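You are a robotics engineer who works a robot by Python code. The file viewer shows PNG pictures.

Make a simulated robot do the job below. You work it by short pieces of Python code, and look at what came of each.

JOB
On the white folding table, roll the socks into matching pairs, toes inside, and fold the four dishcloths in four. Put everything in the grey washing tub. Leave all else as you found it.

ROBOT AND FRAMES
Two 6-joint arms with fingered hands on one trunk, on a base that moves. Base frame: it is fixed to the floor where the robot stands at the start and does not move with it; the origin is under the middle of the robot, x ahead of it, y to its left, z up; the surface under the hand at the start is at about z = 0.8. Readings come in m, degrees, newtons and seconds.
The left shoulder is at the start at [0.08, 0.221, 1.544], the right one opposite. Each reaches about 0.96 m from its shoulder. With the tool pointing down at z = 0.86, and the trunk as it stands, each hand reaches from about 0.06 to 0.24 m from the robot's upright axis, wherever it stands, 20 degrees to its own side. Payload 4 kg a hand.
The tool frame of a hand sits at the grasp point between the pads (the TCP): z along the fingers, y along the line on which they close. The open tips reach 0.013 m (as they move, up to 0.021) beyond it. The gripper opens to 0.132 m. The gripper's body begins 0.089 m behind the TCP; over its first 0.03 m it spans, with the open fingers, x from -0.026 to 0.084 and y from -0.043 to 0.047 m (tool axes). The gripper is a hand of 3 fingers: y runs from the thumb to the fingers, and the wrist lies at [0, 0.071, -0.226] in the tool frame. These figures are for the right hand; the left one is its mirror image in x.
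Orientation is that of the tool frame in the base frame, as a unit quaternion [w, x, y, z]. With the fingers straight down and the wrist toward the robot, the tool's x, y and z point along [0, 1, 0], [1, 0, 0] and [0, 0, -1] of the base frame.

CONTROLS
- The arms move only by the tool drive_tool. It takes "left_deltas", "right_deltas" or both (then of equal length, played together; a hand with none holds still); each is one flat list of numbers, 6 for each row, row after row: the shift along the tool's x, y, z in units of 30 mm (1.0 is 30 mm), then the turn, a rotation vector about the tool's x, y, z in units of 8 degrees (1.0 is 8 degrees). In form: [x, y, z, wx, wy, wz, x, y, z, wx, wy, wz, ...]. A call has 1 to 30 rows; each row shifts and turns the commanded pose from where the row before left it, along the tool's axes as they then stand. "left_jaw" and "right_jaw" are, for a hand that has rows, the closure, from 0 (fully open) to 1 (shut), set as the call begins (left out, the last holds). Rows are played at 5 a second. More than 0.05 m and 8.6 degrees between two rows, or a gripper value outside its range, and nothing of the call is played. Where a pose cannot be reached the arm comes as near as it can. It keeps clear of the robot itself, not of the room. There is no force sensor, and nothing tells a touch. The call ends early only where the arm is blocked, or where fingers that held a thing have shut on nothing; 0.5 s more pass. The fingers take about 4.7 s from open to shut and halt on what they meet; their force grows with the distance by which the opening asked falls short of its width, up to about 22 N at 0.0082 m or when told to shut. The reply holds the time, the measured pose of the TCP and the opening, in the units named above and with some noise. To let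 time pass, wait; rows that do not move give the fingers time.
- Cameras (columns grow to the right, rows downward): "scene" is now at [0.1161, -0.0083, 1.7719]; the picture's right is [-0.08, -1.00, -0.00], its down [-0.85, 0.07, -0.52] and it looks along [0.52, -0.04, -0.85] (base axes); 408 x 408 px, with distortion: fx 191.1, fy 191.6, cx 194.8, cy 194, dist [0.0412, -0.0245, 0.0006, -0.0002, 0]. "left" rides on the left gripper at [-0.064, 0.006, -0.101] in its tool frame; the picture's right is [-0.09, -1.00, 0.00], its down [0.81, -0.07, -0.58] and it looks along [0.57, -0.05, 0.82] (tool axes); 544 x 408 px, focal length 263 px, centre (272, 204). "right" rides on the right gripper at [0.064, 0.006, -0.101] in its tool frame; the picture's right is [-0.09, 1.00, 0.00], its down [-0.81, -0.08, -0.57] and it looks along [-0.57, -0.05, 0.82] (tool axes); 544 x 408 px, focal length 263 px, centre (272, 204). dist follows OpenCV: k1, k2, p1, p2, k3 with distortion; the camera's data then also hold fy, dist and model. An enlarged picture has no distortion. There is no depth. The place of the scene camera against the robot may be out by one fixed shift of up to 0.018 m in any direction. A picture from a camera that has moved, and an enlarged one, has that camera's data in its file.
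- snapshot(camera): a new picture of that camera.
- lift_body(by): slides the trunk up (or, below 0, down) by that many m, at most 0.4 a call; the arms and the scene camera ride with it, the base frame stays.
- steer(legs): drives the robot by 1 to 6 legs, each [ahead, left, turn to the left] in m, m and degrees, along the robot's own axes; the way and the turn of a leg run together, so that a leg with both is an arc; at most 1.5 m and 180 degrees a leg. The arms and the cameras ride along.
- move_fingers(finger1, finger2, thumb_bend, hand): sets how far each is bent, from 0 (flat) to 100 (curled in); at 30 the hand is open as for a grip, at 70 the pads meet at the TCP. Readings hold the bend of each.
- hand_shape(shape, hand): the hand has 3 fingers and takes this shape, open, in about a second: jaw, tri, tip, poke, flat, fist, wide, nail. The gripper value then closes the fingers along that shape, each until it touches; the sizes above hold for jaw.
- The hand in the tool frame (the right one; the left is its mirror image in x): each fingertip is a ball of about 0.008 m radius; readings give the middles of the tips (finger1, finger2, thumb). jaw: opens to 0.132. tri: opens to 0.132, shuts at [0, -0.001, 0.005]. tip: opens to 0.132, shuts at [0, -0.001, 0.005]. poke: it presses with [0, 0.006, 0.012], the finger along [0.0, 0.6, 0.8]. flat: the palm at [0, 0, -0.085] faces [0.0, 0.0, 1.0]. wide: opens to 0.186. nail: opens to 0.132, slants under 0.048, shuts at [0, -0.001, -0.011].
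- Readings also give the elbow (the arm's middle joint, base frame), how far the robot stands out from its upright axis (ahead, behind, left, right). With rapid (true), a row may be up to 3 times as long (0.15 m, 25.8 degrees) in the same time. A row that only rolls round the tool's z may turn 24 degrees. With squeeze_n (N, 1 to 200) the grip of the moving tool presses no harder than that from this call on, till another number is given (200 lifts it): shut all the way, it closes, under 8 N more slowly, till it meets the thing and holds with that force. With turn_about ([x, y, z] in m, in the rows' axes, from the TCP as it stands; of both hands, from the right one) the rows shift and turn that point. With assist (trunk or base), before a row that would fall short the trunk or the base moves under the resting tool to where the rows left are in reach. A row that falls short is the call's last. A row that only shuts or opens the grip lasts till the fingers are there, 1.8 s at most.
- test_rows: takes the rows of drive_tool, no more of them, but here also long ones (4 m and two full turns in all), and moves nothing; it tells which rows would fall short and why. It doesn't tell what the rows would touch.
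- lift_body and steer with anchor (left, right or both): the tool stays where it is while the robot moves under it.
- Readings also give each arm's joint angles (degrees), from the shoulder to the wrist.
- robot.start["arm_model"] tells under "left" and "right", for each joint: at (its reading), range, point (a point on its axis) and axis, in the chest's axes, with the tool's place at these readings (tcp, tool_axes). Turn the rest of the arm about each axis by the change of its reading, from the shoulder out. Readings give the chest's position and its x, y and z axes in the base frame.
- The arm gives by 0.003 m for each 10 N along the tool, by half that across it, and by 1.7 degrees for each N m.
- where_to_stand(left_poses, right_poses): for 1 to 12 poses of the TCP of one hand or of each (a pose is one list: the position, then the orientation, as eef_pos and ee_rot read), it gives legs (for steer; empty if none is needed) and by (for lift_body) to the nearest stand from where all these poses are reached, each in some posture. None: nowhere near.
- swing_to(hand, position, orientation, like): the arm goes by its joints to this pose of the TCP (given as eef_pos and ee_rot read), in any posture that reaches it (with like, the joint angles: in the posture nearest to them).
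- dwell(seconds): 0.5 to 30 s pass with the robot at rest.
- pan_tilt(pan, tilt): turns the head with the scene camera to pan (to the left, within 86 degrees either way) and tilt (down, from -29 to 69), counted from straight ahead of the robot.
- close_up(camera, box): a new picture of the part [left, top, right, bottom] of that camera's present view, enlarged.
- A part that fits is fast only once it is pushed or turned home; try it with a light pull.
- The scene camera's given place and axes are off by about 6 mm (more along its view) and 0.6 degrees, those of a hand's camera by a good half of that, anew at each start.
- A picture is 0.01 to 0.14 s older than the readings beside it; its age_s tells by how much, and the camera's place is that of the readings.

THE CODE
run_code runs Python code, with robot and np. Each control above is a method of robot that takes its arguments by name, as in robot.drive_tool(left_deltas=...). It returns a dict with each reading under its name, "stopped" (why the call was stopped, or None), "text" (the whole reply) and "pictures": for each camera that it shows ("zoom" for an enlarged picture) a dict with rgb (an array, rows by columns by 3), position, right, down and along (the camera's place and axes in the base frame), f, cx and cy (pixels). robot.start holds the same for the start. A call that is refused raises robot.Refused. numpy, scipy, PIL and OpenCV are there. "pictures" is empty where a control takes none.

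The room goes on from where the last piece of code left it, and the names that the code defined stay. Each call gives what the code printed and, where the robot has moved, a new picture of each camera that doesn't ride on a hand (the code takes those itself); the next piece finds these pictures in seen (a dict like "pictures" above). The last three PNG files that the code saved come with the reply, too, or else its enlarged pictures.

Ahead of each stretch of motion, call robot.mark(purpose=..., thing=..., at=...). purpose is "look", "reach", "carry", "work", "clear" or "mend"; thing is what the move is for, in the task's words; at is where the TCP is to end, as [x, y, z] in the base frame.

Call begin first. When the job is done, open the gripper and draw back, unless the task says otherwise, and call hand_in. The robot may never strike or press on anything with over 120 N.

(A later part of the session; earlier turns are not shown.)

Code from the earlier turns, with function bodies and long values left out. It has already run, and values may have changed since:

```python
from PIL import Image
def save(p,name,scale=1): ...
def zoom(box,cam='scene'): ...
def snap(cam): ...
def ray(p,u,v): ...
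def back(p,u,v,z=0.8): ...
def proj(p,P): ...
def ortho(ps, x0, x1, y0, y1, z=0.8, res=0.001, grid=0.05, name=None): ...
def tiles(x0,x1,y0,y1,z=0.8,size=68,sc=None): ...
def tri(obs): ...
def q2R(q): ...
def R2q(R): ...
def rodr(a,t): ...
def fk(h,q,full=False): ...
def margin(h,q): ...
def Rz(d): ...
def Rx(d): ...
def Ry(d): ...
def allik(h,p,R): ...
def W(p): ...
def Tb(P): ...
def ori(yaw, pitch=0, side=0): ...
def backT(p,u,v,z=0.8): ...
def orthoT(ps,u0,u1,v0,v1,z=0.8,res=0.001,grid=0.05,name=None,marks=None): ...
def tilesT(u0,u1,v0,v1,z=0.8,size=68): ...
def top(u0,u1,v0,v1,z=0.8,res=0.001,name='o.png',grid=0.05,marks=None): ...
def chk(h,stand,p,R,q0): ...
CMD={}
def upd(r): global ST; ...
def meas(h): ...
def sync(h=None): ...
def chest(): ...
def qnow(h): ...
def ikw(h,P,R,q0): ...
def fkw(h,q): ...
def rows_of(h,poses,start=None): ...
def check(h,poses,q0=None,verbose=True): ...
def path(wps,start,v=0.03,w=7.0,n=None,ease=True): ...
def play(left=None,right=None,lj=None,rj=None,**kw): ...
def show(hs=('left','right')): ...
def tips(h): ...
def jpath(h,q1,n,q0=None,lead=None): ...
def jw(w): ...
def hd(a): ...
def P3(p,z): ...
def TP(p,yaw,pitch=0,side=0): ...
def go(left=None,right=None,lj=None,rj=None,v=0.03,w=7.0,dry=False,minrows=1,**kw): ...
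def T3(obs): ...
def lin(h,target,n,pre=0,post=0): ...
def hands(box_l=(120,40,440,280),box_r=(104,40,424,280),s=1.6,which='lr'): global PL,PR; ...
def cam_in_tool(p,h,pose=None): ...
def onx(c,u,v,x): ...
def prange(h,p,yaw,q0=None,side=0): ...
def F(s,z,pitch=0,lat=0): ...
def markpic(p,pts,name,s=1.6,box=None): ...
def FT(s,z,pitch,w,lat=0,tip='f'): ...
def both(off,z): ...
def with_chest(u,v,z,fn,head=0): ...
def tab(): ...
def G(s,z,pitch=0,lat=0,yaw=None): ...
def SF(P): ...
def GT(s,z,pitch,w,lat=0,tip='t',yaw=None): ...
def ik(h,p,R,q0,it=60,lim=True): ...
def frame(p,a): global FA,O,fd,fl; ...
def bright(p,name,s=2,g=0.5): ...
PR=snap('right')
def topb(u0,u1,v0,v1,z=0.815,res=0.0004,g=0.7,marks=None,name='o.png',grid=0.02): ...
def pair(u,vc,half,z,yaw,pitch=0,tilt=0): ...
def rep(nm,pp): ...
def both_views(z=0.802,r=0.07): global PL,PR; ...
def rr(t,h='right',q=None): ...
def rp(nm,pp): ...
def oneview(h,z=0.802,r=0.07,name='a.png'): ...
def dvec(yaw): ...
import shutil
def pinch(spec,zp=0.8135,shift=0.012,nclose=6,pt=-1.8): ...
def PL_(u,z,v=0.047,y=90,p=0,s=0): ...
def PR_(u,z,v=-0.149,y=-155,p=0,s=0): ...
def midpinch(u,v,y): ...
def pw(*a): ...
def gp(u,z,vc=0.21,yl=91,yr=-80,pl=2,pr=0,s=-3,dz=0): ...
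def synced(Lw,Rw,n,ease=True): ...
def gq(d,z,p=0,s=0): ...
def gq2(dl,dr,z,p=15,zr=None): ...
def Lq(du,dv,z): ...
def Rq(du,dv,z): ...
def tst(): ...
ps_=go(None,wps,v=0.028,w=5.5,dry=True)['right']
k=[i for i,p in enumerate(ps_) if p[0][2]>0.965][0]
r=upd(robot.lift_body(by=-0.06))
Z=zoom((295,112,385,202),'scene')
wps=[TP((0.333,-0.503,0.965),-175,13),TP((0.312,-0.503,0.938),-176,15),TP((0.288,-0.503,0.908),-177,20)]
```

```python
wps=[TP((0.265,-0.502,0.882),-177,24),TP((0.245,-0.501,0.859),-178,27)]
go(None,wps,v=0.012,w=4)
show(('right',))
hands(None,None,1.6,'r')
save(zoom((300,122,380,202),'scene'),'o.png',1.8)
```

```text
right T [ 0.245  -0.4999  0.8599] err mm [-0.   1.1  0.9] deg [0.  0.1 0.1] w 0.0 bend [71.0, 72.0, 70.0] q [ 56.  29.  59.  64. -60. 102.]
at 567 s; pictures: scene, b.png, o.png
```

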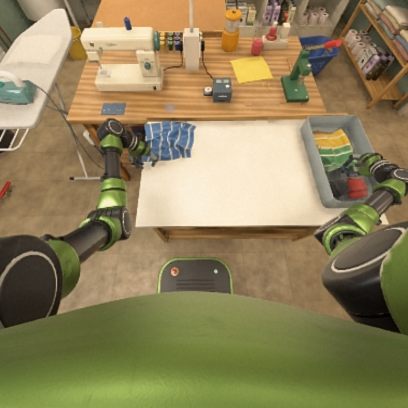

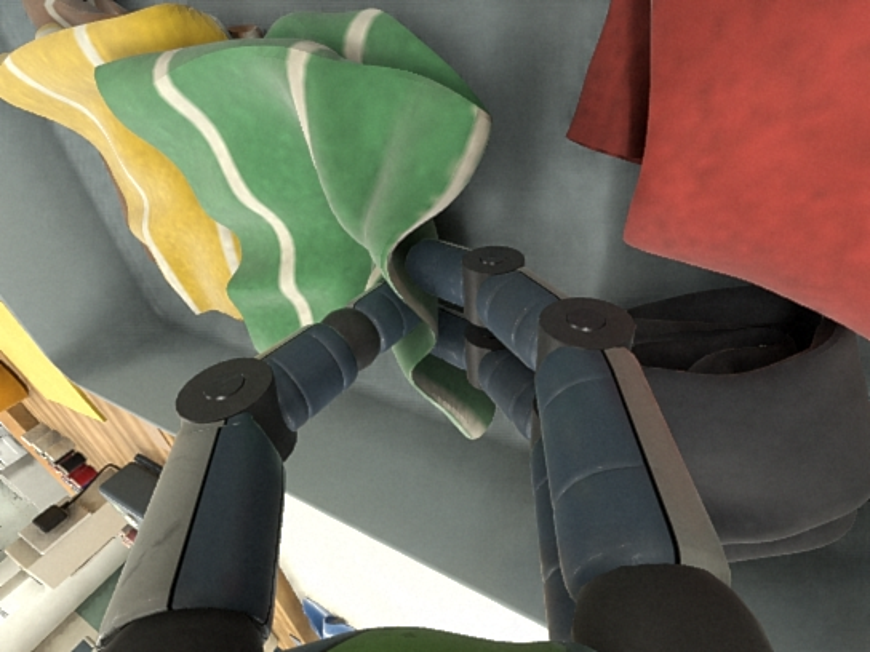

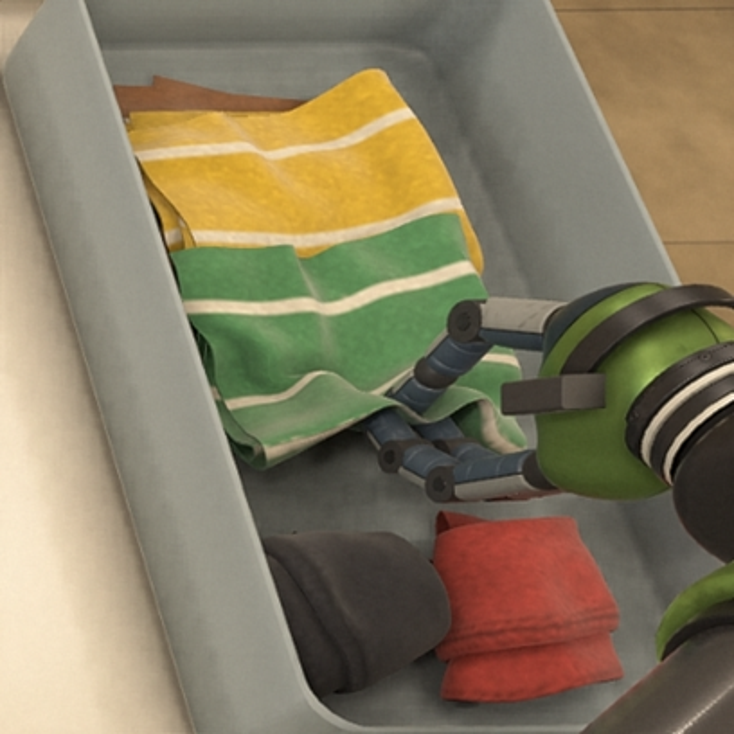

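```python
go(None,[TP((0.232,-0.503,0.856),-178,21)],v=0.008,w=3)
robot.mark(purpose='clear',thing='green dishcloth',at=W((0.23,-0.36,0.96)).tolist())
play(None,[CMD['right']]*3,rj=jw(0.02))
hands(None,None,1.6,'r'); shutil.copy('b.png','a.png')
go(None,[TP((0.218,-0.503,0.858),-178,8),TP((0.207,-0.503,0.868),-177,0),TP((0.208,-0.495,0.905),-170,0),TP((0.215,-0.45,0.95),-155,0),TP((0.24,-0.25,0.95),-130,0),TP((0.29,0.02,0.91),-110,0)],v=0.026,w=6)
show(('right',))
save(zoom((300,122,380,202),'scene'),'o.png',1.8)
```

```text
right T [0.291  0.0209 0.9101] err mm [1.  0.9 0.1] deg [-0.2  0.1 -0. ] w 0.0207 bend [64.0, 64.0, 64.0] q [  0.  20.  91.  37. -94. 118.]
at 580 s; pictures: scene, b.png, a.png, o.png
```

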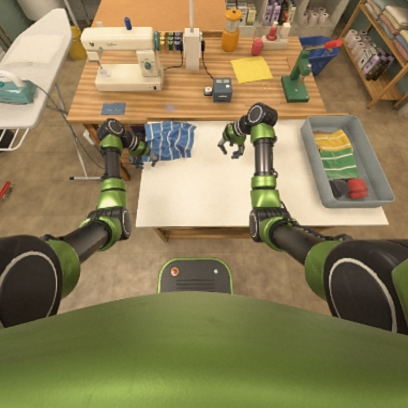

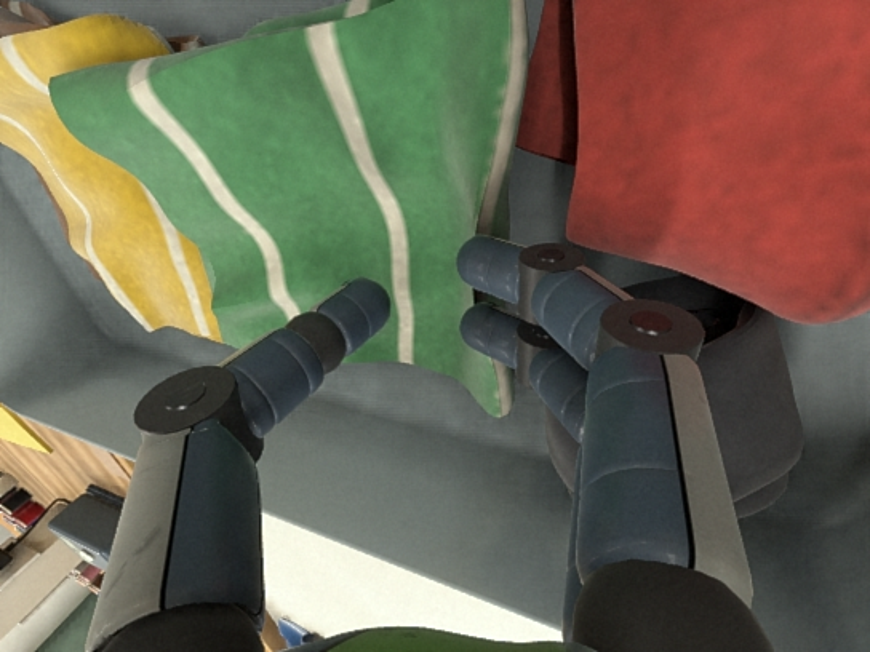

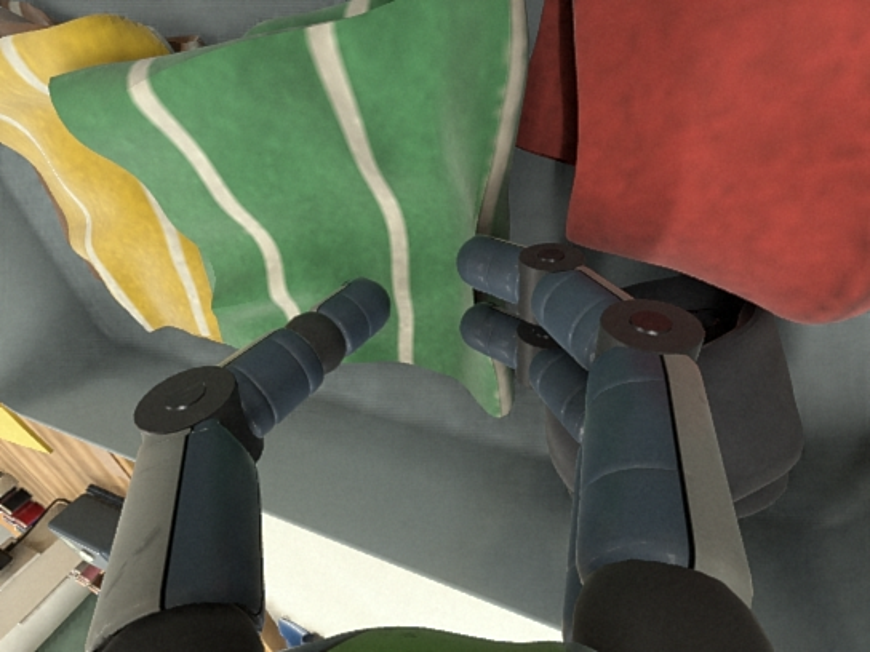

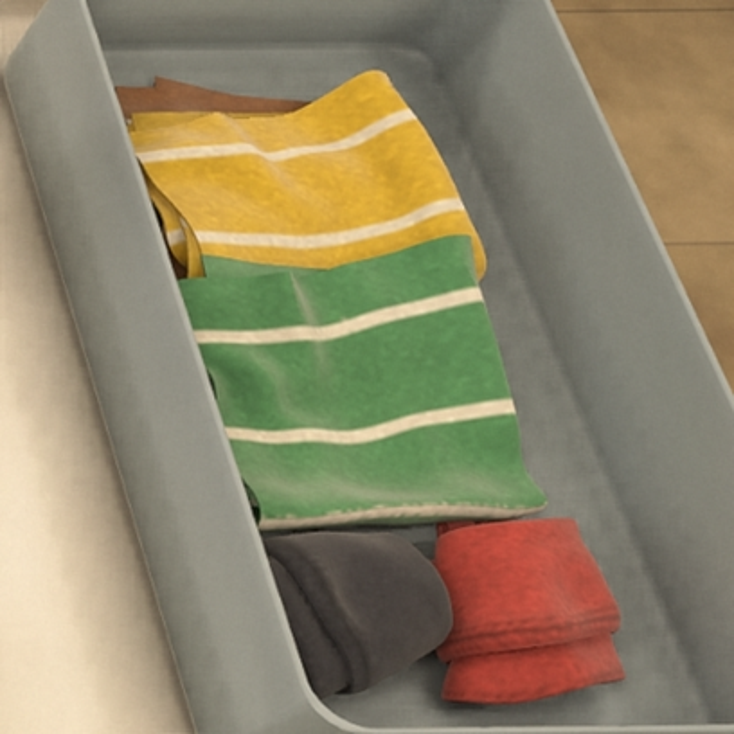

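```python
o,ps=top(0.25,0.6,0.12,0.5,z=0.803,res=0.0005,name='o.png')
hands(None,None,1.6,'l')
```

```text
at 580 s; pictures: o.png, a.png
```

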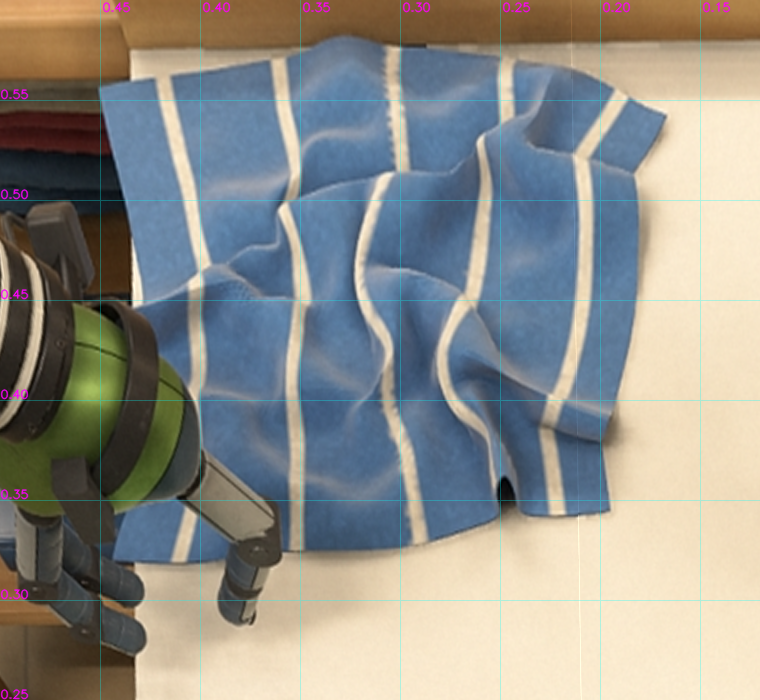

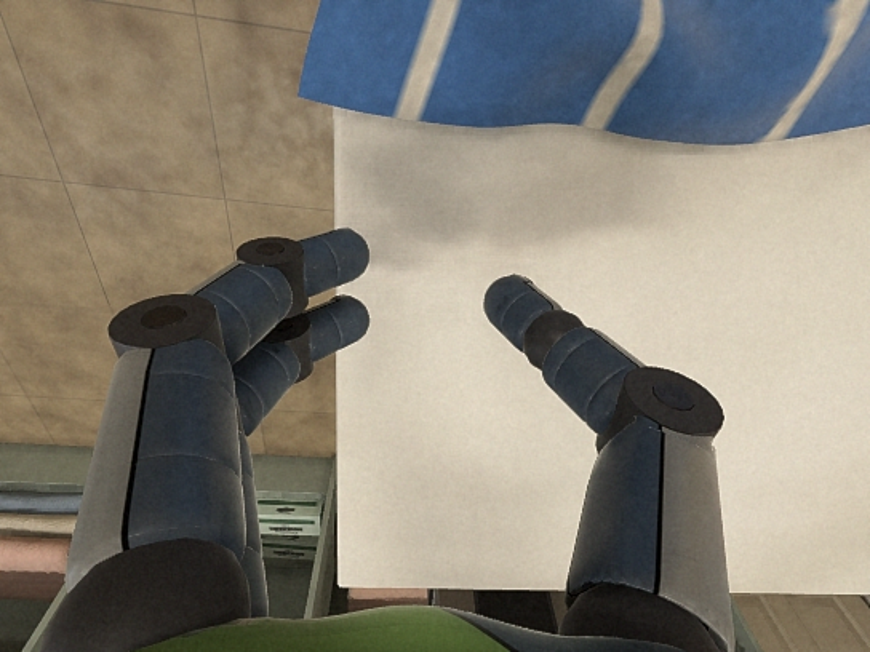

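```python
c0=Tb(chest()[0]); print(c0)
for dz in (0,-0.03,-0.045):
    def tst():
        print(dz,[rr(TP((0.364,0.244,0.8135),y,-1.2)) for y in (-80,-90,-100)],rr(TP((0.348,0.383,0.8135),88,-1.2),'left'))
    with_chest(c0[0],c0[1],c0[2]+dz,tst)
print(rr(TP((0.36,0.24,0.875),-88,-1.2)))
```

```text
[-0.311   0.1772  1.3896]
0 ['[-20  59   5  43 -63  80] m2 X0.016', '[-20  57   8  44 -58  89] m6 X0.007', '[-21  51  20  40 -57 102] m18 '] [  5  36  49  38 -90  82] m24 
-0.03 ['[-20  58  13  42 -68  85] m10 X0.003', '[-20  50  28  39 -68  98] m25 ', '[-21  46  36  37 -65 110] m34 '] [  5  35  56  39 -95  85] m20 
-0.045 ['[-20  54  23  40 -74  89] m20 ', '[-20  48  34  38 -71 101] m31 ', '[-21  45  41  36 -68 112] m38 '] [  5  34  59  39 -97  87] m18 
[-20  46  41  38 -77 102] m38
at 580 s; pictures: none, as the robot has not moved
```

```python
robot.mark(purpose='reach',thing='blue dishcloth',at=W((0.365,0.241,0.814)).tolist())
yL=86; yR=-87
go([TP((0.31,0.392,0.862),89,0),TP((0.350,0.385,0.866),yL,-1.2)],[TP((0.335,0.17,0.89),-95),TP((0.364,0.241,0.872),yR,-1.2)],lj=jw(0.042),rj=jw(0.029),v=0.026)
r=upd(robot.lift_body(by=-0.036)); print(r['stopped']); sync()
show(); both_views(); print(tips('left'),tips('right'))
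save(PR,'b.png',1.6)
```

```text
None
left T [0.3493 0.3869 0.8296] err mm [0. 0. 0.] deg [0. 0. 0.] w 0.0407 bend [57.0, 58.0, 58.0] q [   5.   34.   61.   39. -100.   86.]
right T [0.364  0.2418 0.8358] err mm [0. 0. 0.] deg [0. 0. 0.] w 0.0287 bend [61.0, 61.0, 61.0] q [-20.  47.  40.  38. -76. 101.]
[[0.3634 0.4145 0.8252]
 [0.3389 0.4158 0.8256]
 [0.348  0.3565 0.825 ]] [[0.3771 0.221  0.8307]
 [0.3532 0.219  0.8312]
 [0.3628 0.2653 0.8314]]
at 585 s; pictures: scene, a.png, b.png
```

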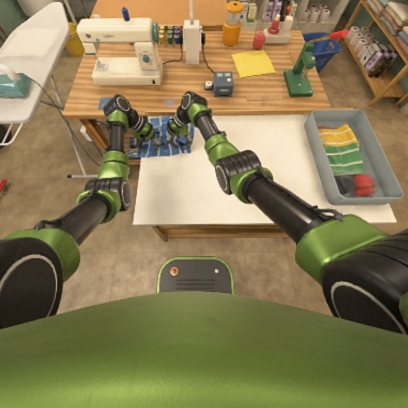

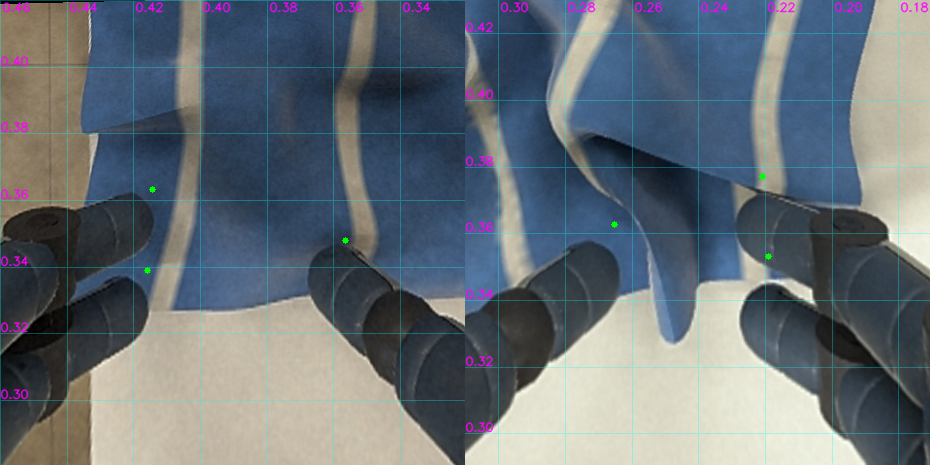

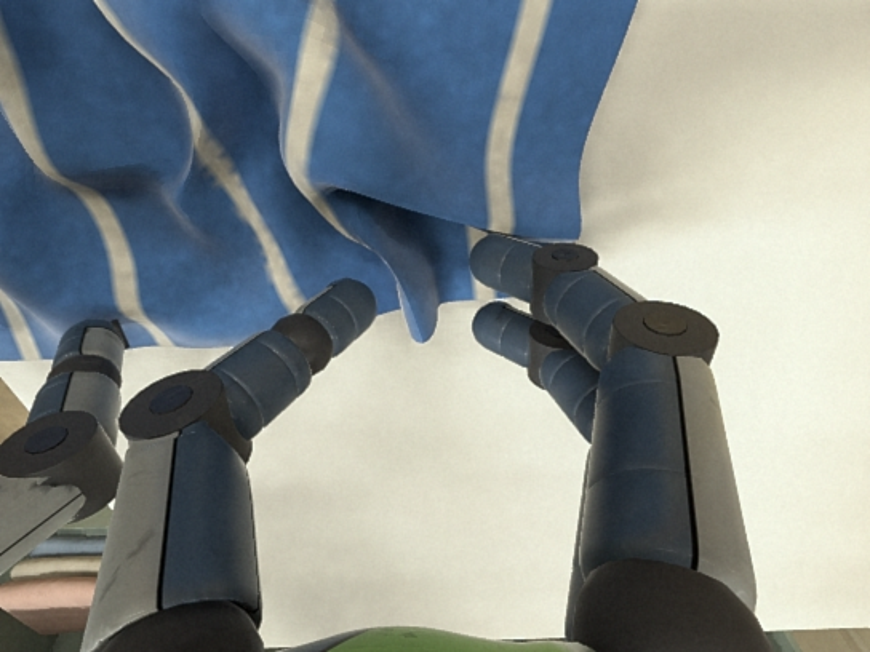

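```python
l=[TP((0.351,0.386,z),yL,-1.2) for z in (0.827,0.823,0.819,0.8155,0.8135,0.8135)]
r=[TP((u,0.242,z),yR,-1.2) for u,z in ((0.357,0.831),(0.355,0.822),(0.357,0.8175),(0.363,0.8168),(0.363,0.8135),(0.363,0.8135))]
play(l,r); show()
hands((150,80,380,290),(160,80,390,290),1.0); im0=np.hstack([np.array(Image.open('a.png')),np.array(Image.open('b.png'))])
play(lin('left',TP((0.351,0.376,0.8135),yL,-1.2),7,post=2),lin('right',TP((0.363,0.246,0.8135),yR,-1.2),7,post=2),1,1); show()
hands((150,80,380,290),(160,80,390,290),1.4); Image.fromarray(im0).save('o.png')
```

```text
left T [0.3516 0.3854 0.8153] err mm [ 0.6 -0.6  1.8] deg [ 0.  -0.1 -0. ] w 0.0417 bend [57.0, 58.0, 57.0] q [  5.  35.  57.  39. -97.  84.]
right T [0.3644 0.2428 0.8155] err mm [1.4 0.8 2. ] deg [ 0.1 -0.1  0.1] w 0.0289 bend [61.0, 61.0, 61.0] q [-20.  49.  32.  39. -72.  98.]
left T [0.3516 0.3757 0.8141] err mm [ 0.6 -0.3  0.6] deg [-0.2  0.  -0. ] w 0.0033 bend [74.0, 74.0, 66.0] q [  4.  35.  57.  38. -97.  85.]
right T [0.3644 0.2476 0.8151] err mm [1.4 1.6 1.6] deg [-0.1  0.1  0.1] w 0.0011 bend [73.0, 73.0, 67.0] q [-21.  49.  31.  39. -71.  98.]
at 589 s; pictures: scene, a.png, b.png, o.png
```

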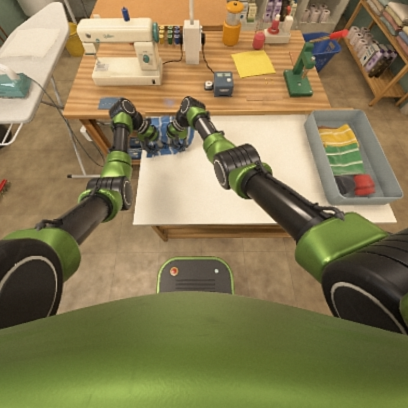

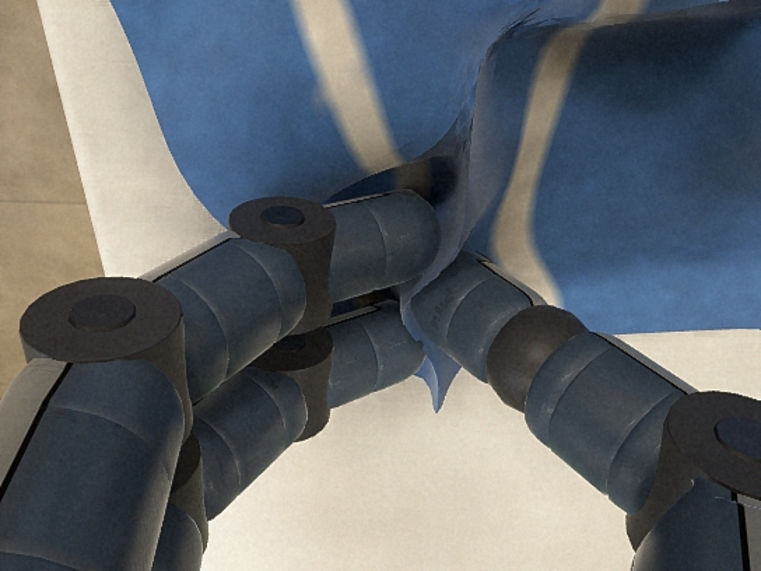

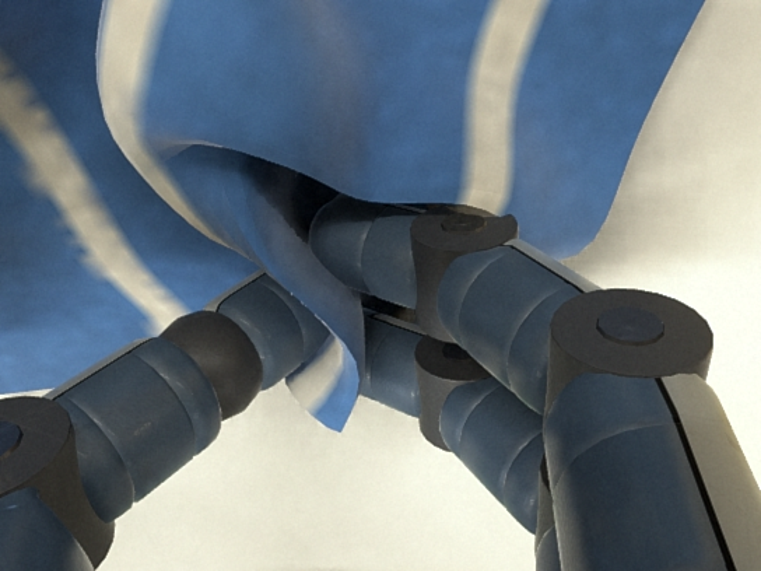

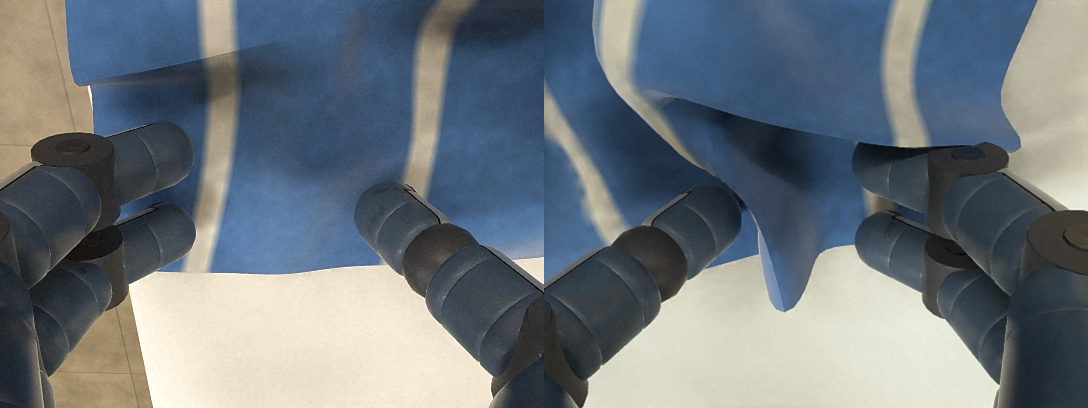

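```python
robot.mark(purpose='work',thing='fold the blue dishcloth',at=W((0.10,0.247,1.076)).tolist())
hs=0.0665
seq=[(TP((0.345,0.374,0.83),87,0),TP((0.355,0.244,0.83),-87,0)),
     pair(0.27,0.265,hs,0.85,90,2,0),pair(0.17,0.21,hs,0.905,94,6,1),pair(0.105,0.18,hs,0.98,97,10,3)]
pl,pr=synced([s[0] for s in seq],[s[1] for s in seq],17)
check('left',pl);check('right',pr)
play(pl,pr)
r=upd(robot.lift_body(by=0.096)); print(r['stopped']); sync()
show()
hands(None,None,1.6,'lr')
Z=zoom((145,140,245,240),'scene'); save(Z,'o.png',1.8)
```

```text
left rows 17 min margin 9 max joint step 6 bad [] end q [  -8.    1.  133.   49. -106.  131.]
right rows 17 min margin 10 max joint step 11 bad [] end q [  -9.    1.  133.   49. -105.  131.]
None
left T [0.1051 0.2462 1.0754] err mm [0. 0. 0.] deg [0. 0. 0.] w 0.0034 bend [74.0, 74.0, 66.0] q [  -8.    1.  133.   49. -106.  131.]
right T [0.1048 0.1142 1.0741] err mm [0. 0. 0.] deg [0. 0. 0.] w 0.0009 bend [73.0, 73.0, 68.0] q [  -9.    1.  133.   49. -105.  131.]
at 597 s; pictures: scene, a.png, b.png, o.png
```

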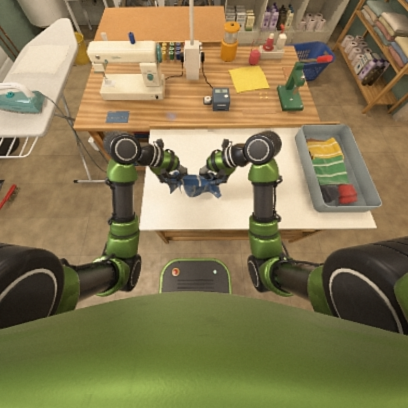

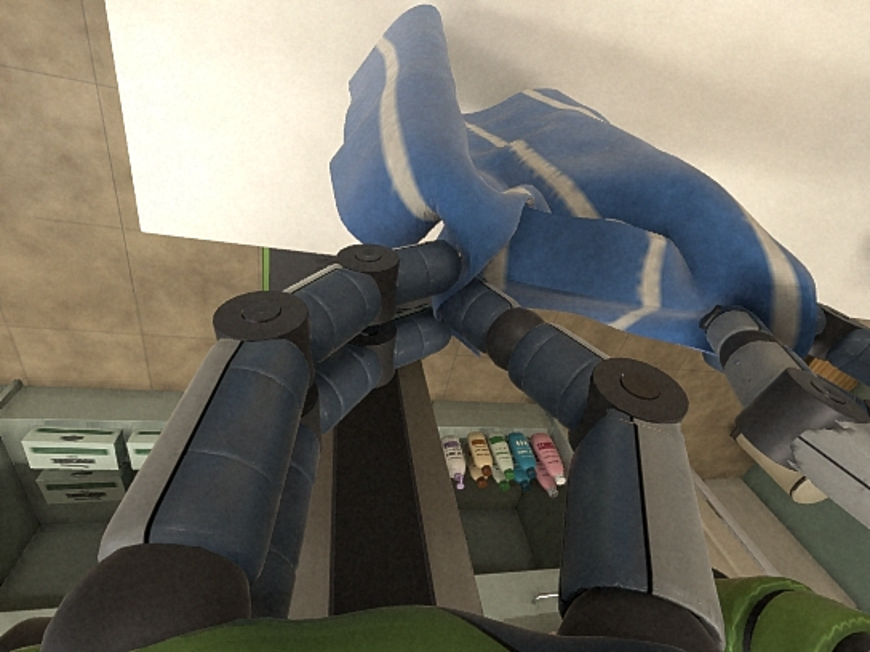

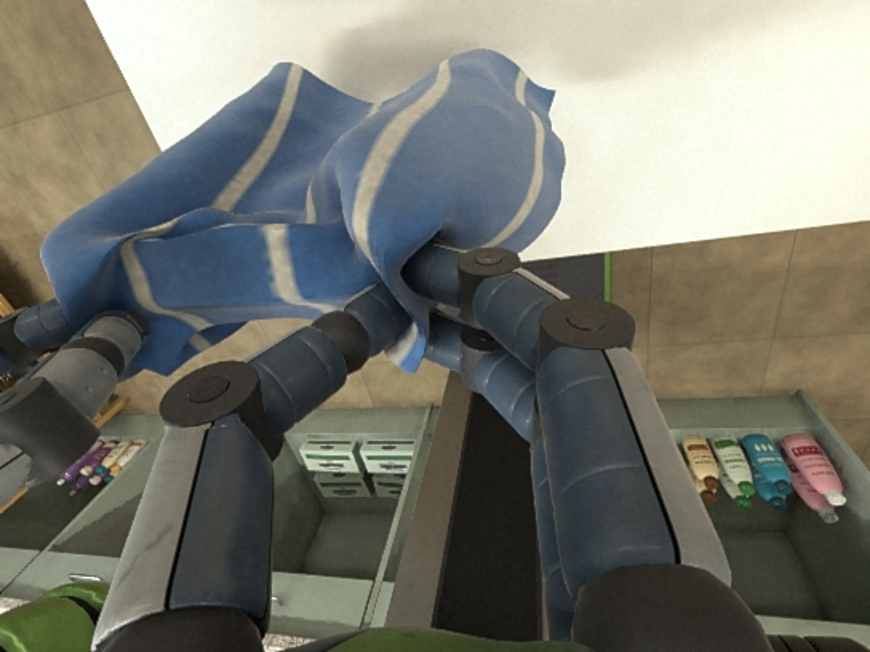

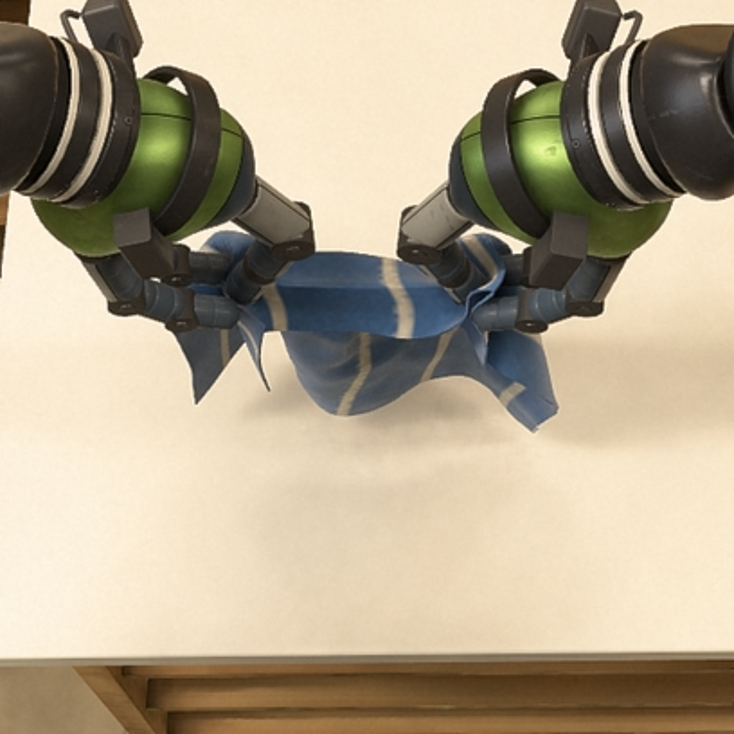

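```python
seq=[pair(0.125,0.18,hs,1.048,94,7,1),pair(0.18,0.18,hs,1.022,90,4,-1),pair(0.235,0.18,hs,0.988,88,2,-2),pair(0.28,0.18,hs,0.948,87,2,-2),pair(0.305,0.18,hs,0.915,87,2,-2)]
pl,pr=synced([s[0] for s in seq],[s[1] for s in seq],15)
play(pl,pr)
show()
hands(None,None,1.6,'lr')
o,ps=top(0.05,0.45,-0.03,0.4,z=0.803,res=0.0006,name='o.png')
```

```text
left T [0.3056 0.2455 0.9167] err mm [ 0.6 -1.   1.7] deg [ 0.3  0.1 -0.1] w 0.0034 bend [74.0, 74.0, 66.0] q [ -8.  28.  69.  42. -94.  99.]
right T [0.3056 0.1138 0.916 ] err mm [0.6 0.3 1. ] deg [-0.   0.2  0. ] w 0.0009 bend [73.0, 73.0, 68.0] q [ -8.  28.  69.  42. -93. 100.]
at 603 s; pictures: scene, a.png, b.png, o.png
```

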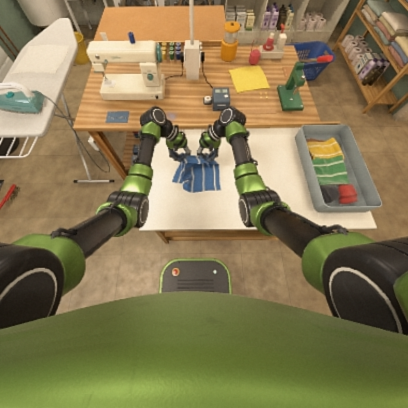

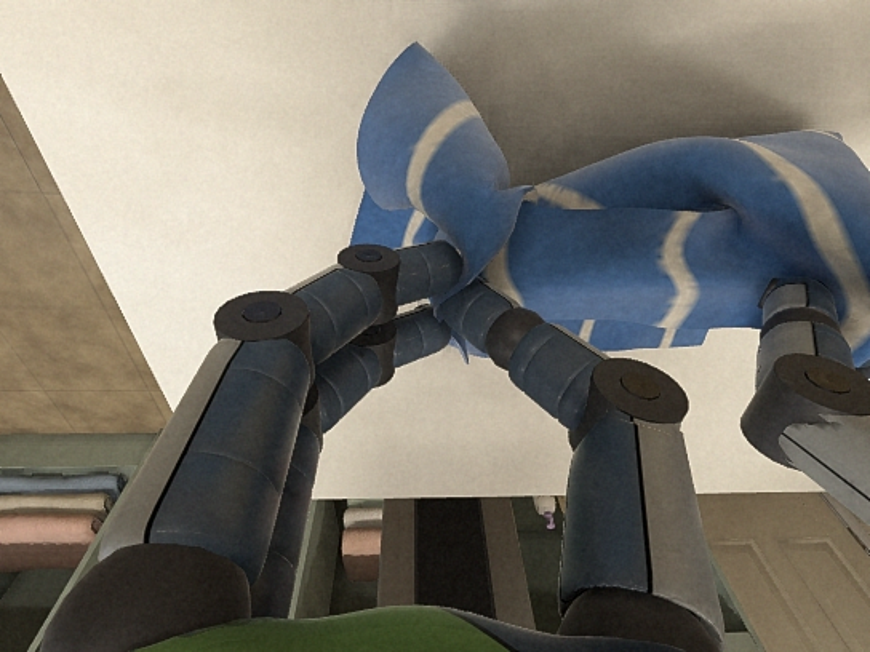

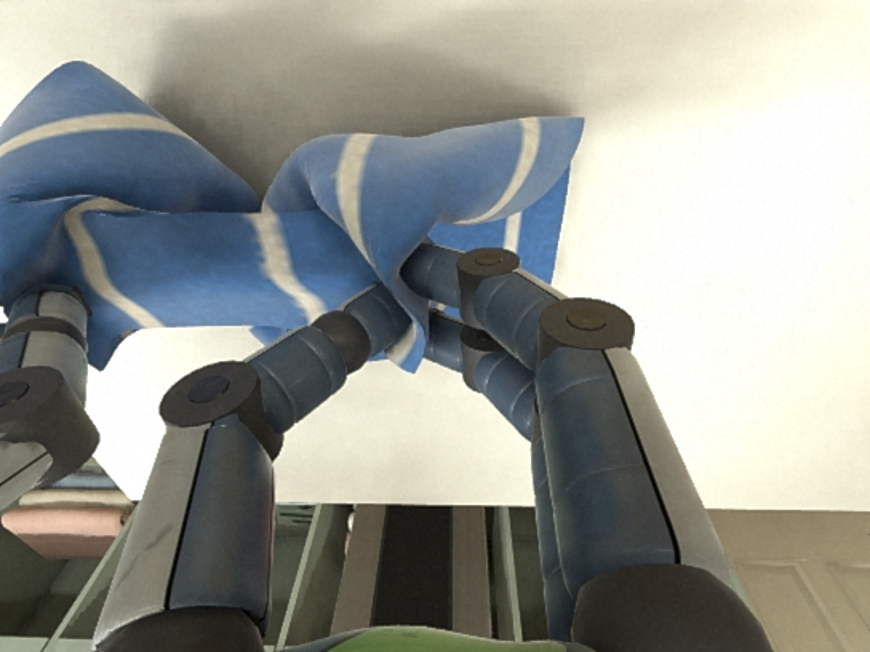

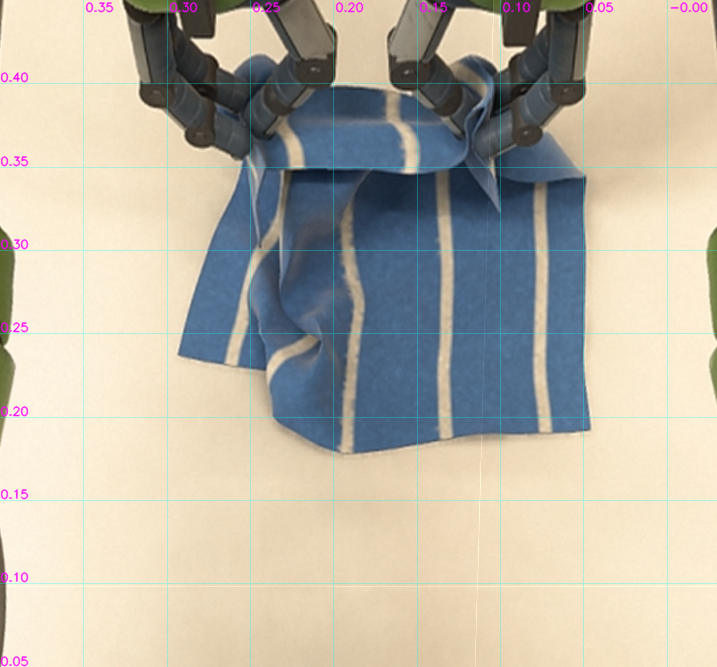

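```python
robot.mark(purpose='mend',thing='blue dishcloth',at=W((0.325,0.15,0.90)).tolist())
seq=[pair(0.315,0.14,hs,0.905,87,2,-2),pair(0.325,0.08,hs,0.90,87,2,-2)]
pl,pr=synced([s[0] for s in seq],[s[1] for s in seq],8)
play(pl,pr)
show()
hands(None,None,1.6,'l')
o,ps=top(0.08,0.48,-0.13,0.35,z=0.803,res=0.0006,name='o.png')
```

```text
left T [0.3262 0.1453 0.9013] err mm [ 1.2 -1.2  1.3] deg [ 0.  -0.  -0.1] w 0.0034 bend [74.0, 74.0, 66.0] q [-17.  36.  52.  42. -81. 101.]
right T [0.326  0.0128 0.9012] err mm [ 1.  -0.7  1.2] deg [0.1 0.3 0.1] w 0.0009 bend [73.0, 73.0, 68.0] q [  2.  31.  62.  42. -97.  89.]
at 605 s; pictures: scene, a.png, o.png
```

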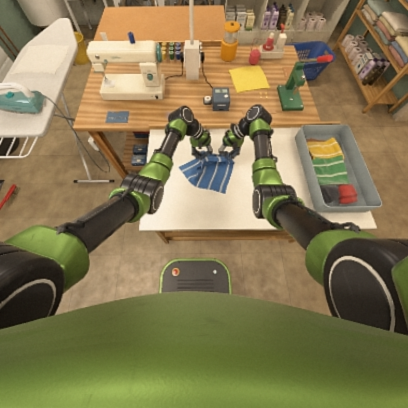

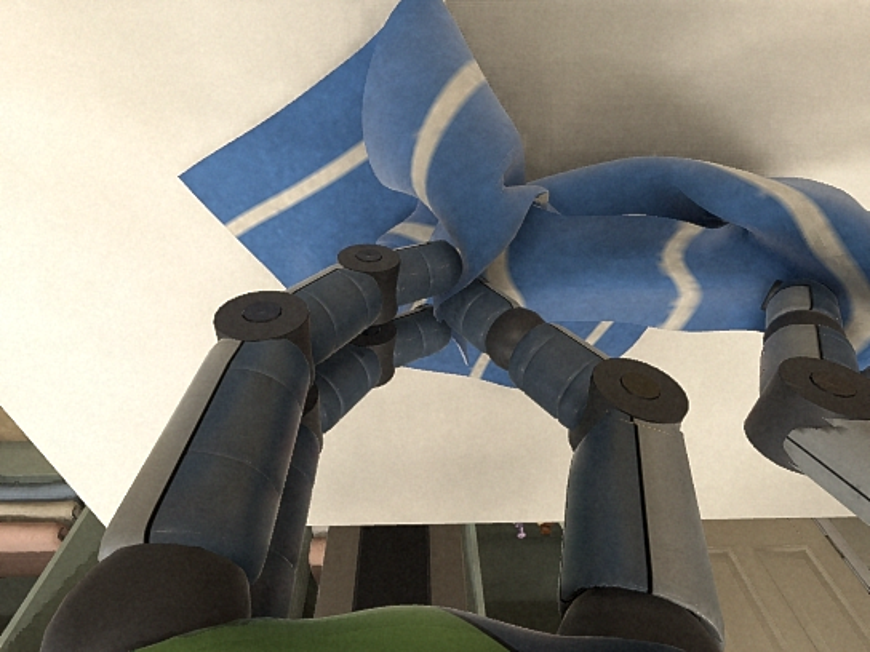

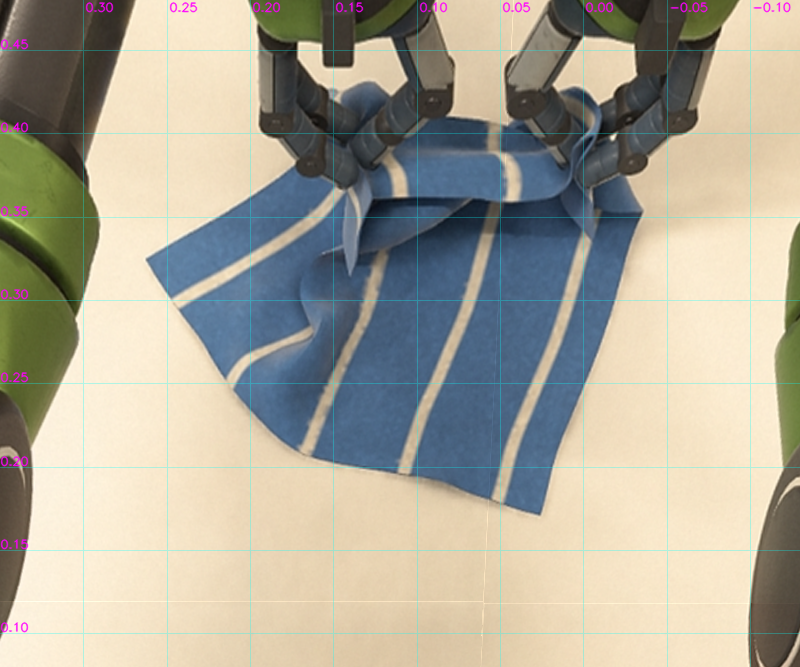

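```python
O=np.array([0.172,0.026,0]); e1=np.array([0.951,-0.309,0]); nn=np.array([0.309,0.951,0])
def bq(s,z,d=0,p=2,dt=0,ang=-18): return TP(O+(s+0.004)*e1+(0.225-d+dt)*nn+[0,0,z],90+ang,p),TP(O+s*e1+(0.092+d+dt)*nn+[0,0,z],-90+ang,p)
robot.mark(purpose='work',thing='fold the blue dishcloth',at=Tb(bq(0.022,0.846)[0][0]).tolist() and bq(0.022,0.846)[0][0].tolist())
seq=[bq(0.11,0.905,dt=-0.01,ang=-14),bq(0.065,0.885),bq(0.032,0.862),bq(0.023,0.847)]
pl,pr=synced([s[0] for s in seq],[s[1] for s in seq],11)
print([round(float(np.linalg.norm(a[0]-b[0])),3) for a,b in zip(pl,pr)])
play(pl,pr)
show()
hands(None,None,1.6,'lr')
o,ps=top(0.1,0.48,-0.08,0.38,z=0.803,res=0.0006,name='o.png')
```

```text
[0.132, 0.131, 0.131, 0.133, 0.134, 0.134, 0.133, 0.133, 0.133, 0.133, 0.133]
left T [0.268  0.2307 0.8488] err mm [ 0.8 -0.9  1.8] deg [-0.  -0.1  0.1] w 0.0034 bend [74.0, 74.0, 66.0] q [-10.  25.  63.  42. -93.  82.]
right T [0.2239 0.1056 0.848 ] err mm [ 1.6 -0.8  1. ] deg [ 0.1  0.1 -0.2] w 0.0009 bend [73.0, 73.0, 68.0] q [-10.   9.  85.  38. -75. 114.]
at 608 s; pictures: scene, a.png, b.png, o.png
```

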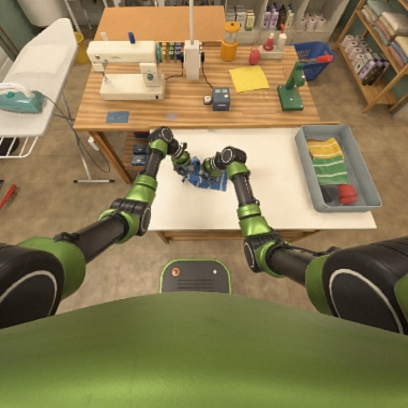

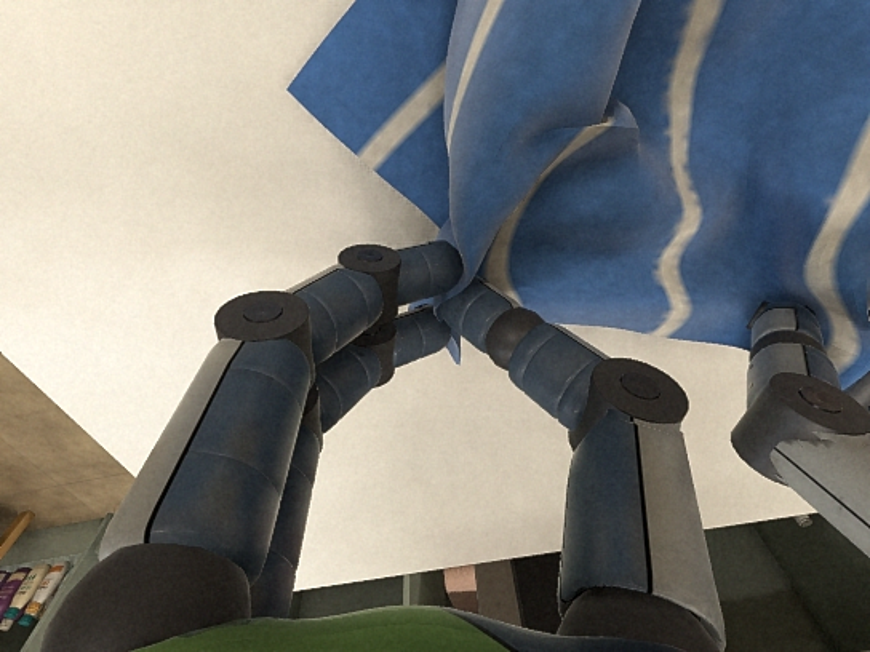

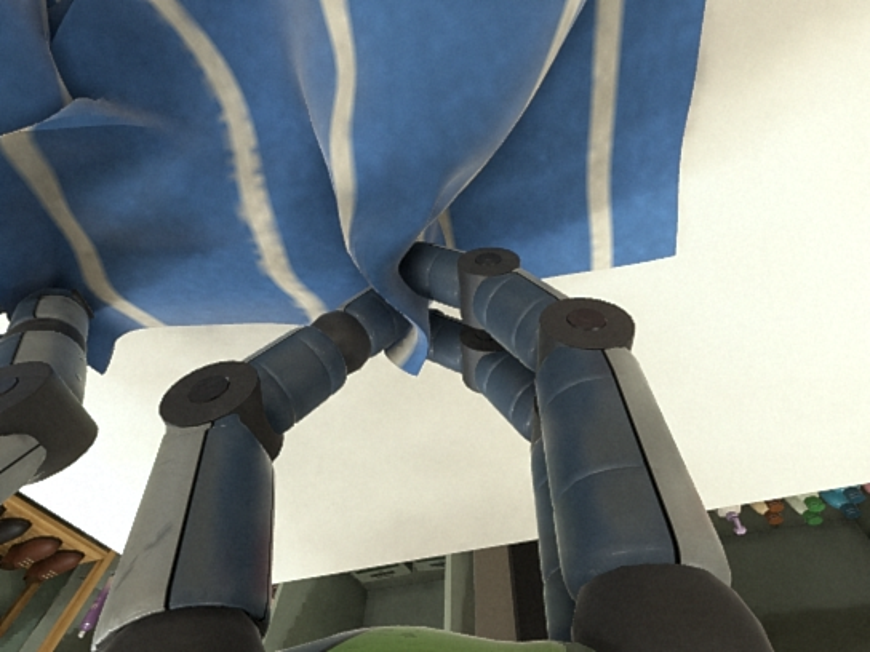

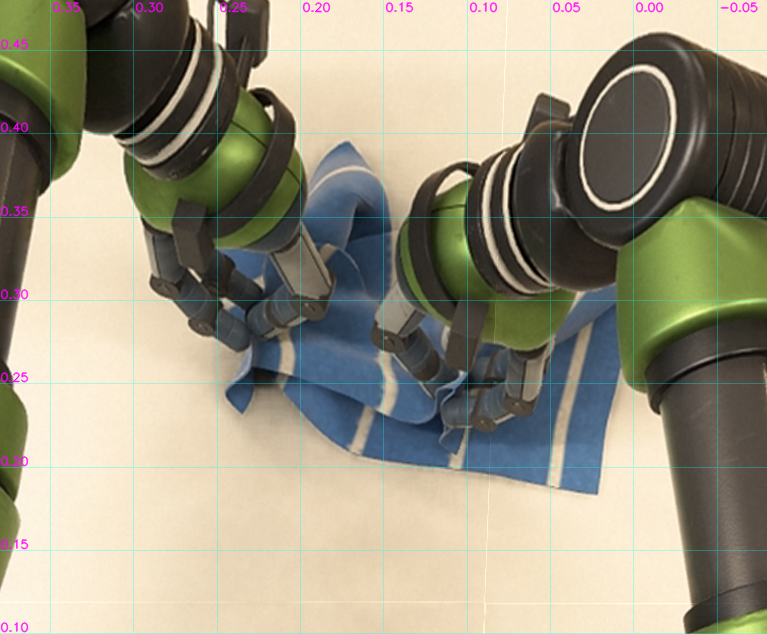

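```python
save(zoom((165,140,235,200),'scene'),'o.png',2.2)
hands((230,0,450,240),(200,60,400,260),1.5)
```

```text
at 608 s; pictures: o.png, a.png, b.png
```

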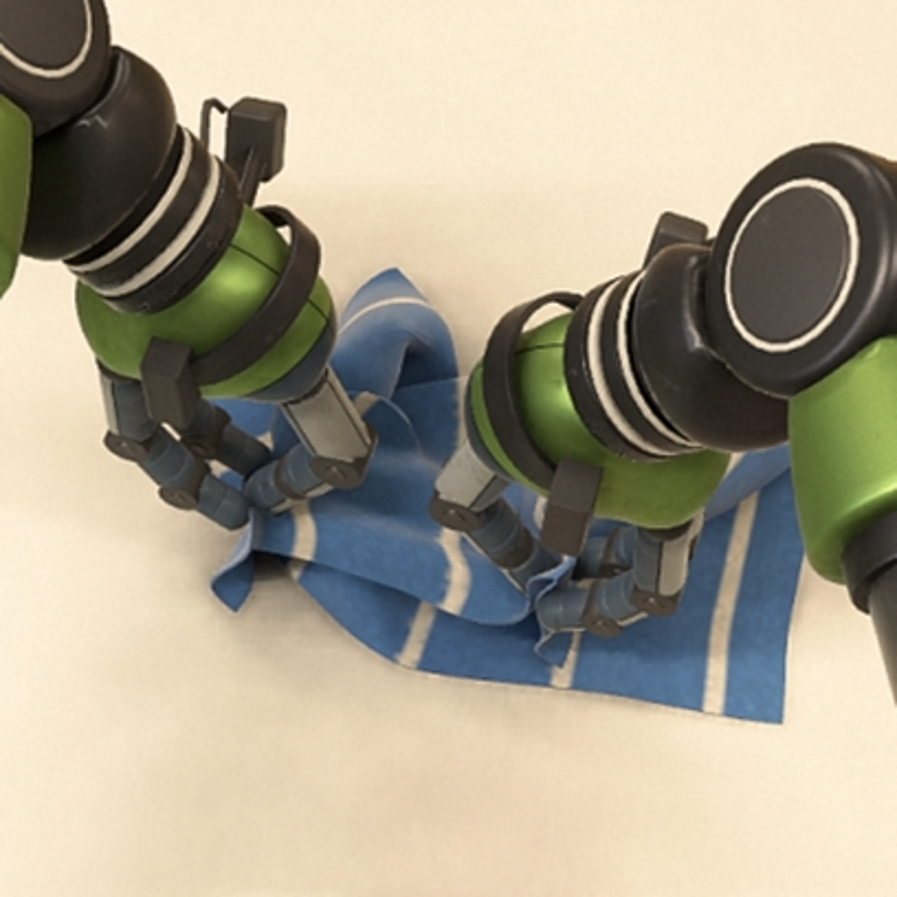

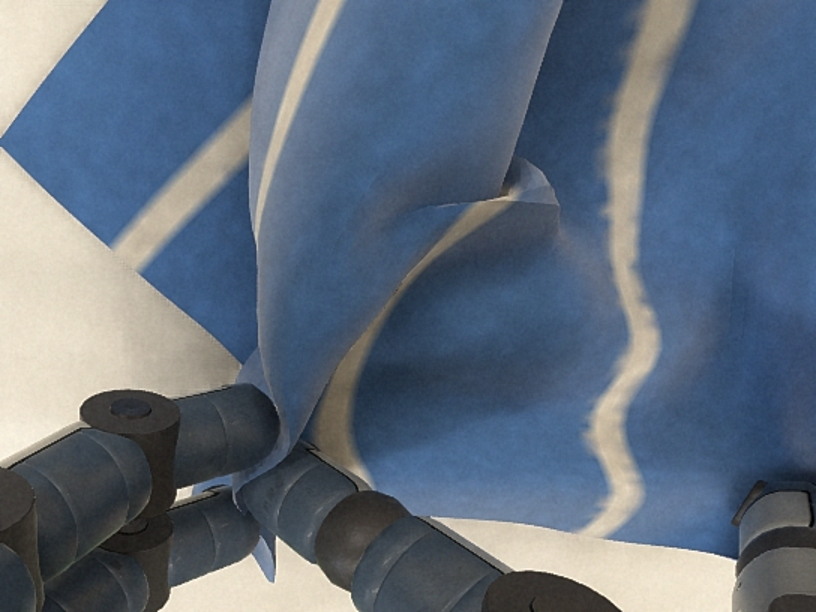

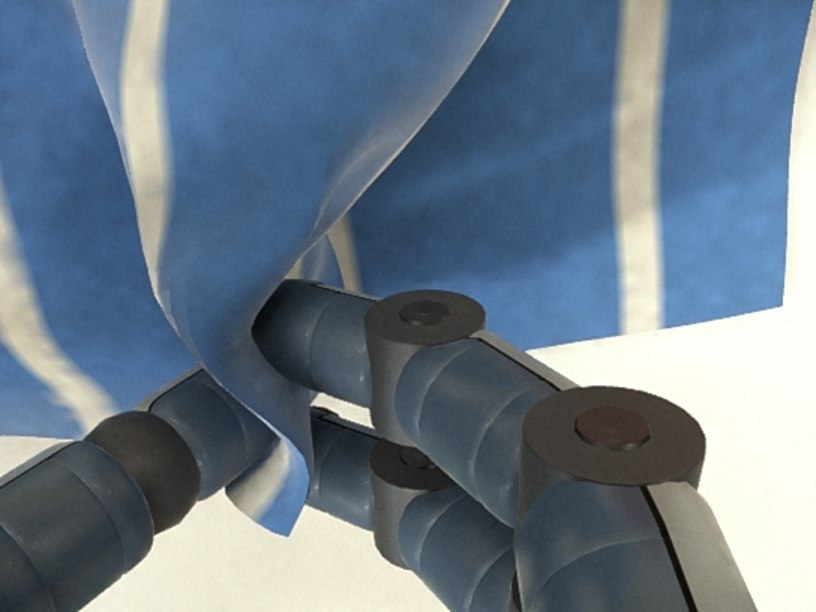

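```python
O=np.array([0.183,0.021,0]); e1=np.array([0.988,-0.156,0]); nn=np.array([0.156,0.988,0])
def bl(t,z,p=2,s=0.028,y=81): return TP(O+s*e1+t*nn+[0,0,z],y,p)
def br(t,z,p=2,s=0.023,y=-99): return TP(O+s*e1+t*nn+[0,0,z],y,p)
l=[bl(0.224,0.848,s=0.042,y=76),bl(0.227,0.848,s=0.032,y=80),bl(0.232,0.848),bl(0.238,0.847),bl(0.242,0.845),bl(0.242,0.838),bl(0.237,0.832),bl(0.231,0.827),bl(0.226,0.823,4),bl(0.226,0.822,5)]
r=[br(0.092,0.844,y=-104),br(0.094,0.839,y=-100),br(0.099,0.834),br(0.105,0.829),br(0.109,0.825),br(0.109,0.822,4),br(0.104,0.820,5),br(0.098,0.820,5),br(0.093,0.820,5),br(0.093,0.820,5)]
play(l,r); show()
hands(None,None,1.6,'lr')
o,ps=top(0.12,0.46,-0.06,0.38,z=0.803,res=0.0005,name='o.png')
```

```text
left T [0.247  0.239  0.8233] err mm [ 1.1 -0.9  1.3] deg [-0.2 -0.2  0.2] w 0.0034 bend [74.0, 74.0, 66.0] q [ -8.  19.  66.  45. -87.  86.]
right T [0.2213 0.1089 0.8213] err mm [ 1.1 -0.4  1.3] deg [-0.1  0.2 -0. ] w 0.0009 bend [73.0, 73.0, 68.0] q [ -8.  10.  79.  44. -77. 101.]
at 610 s; pictures: scene, a.png, b.png, o.png
```

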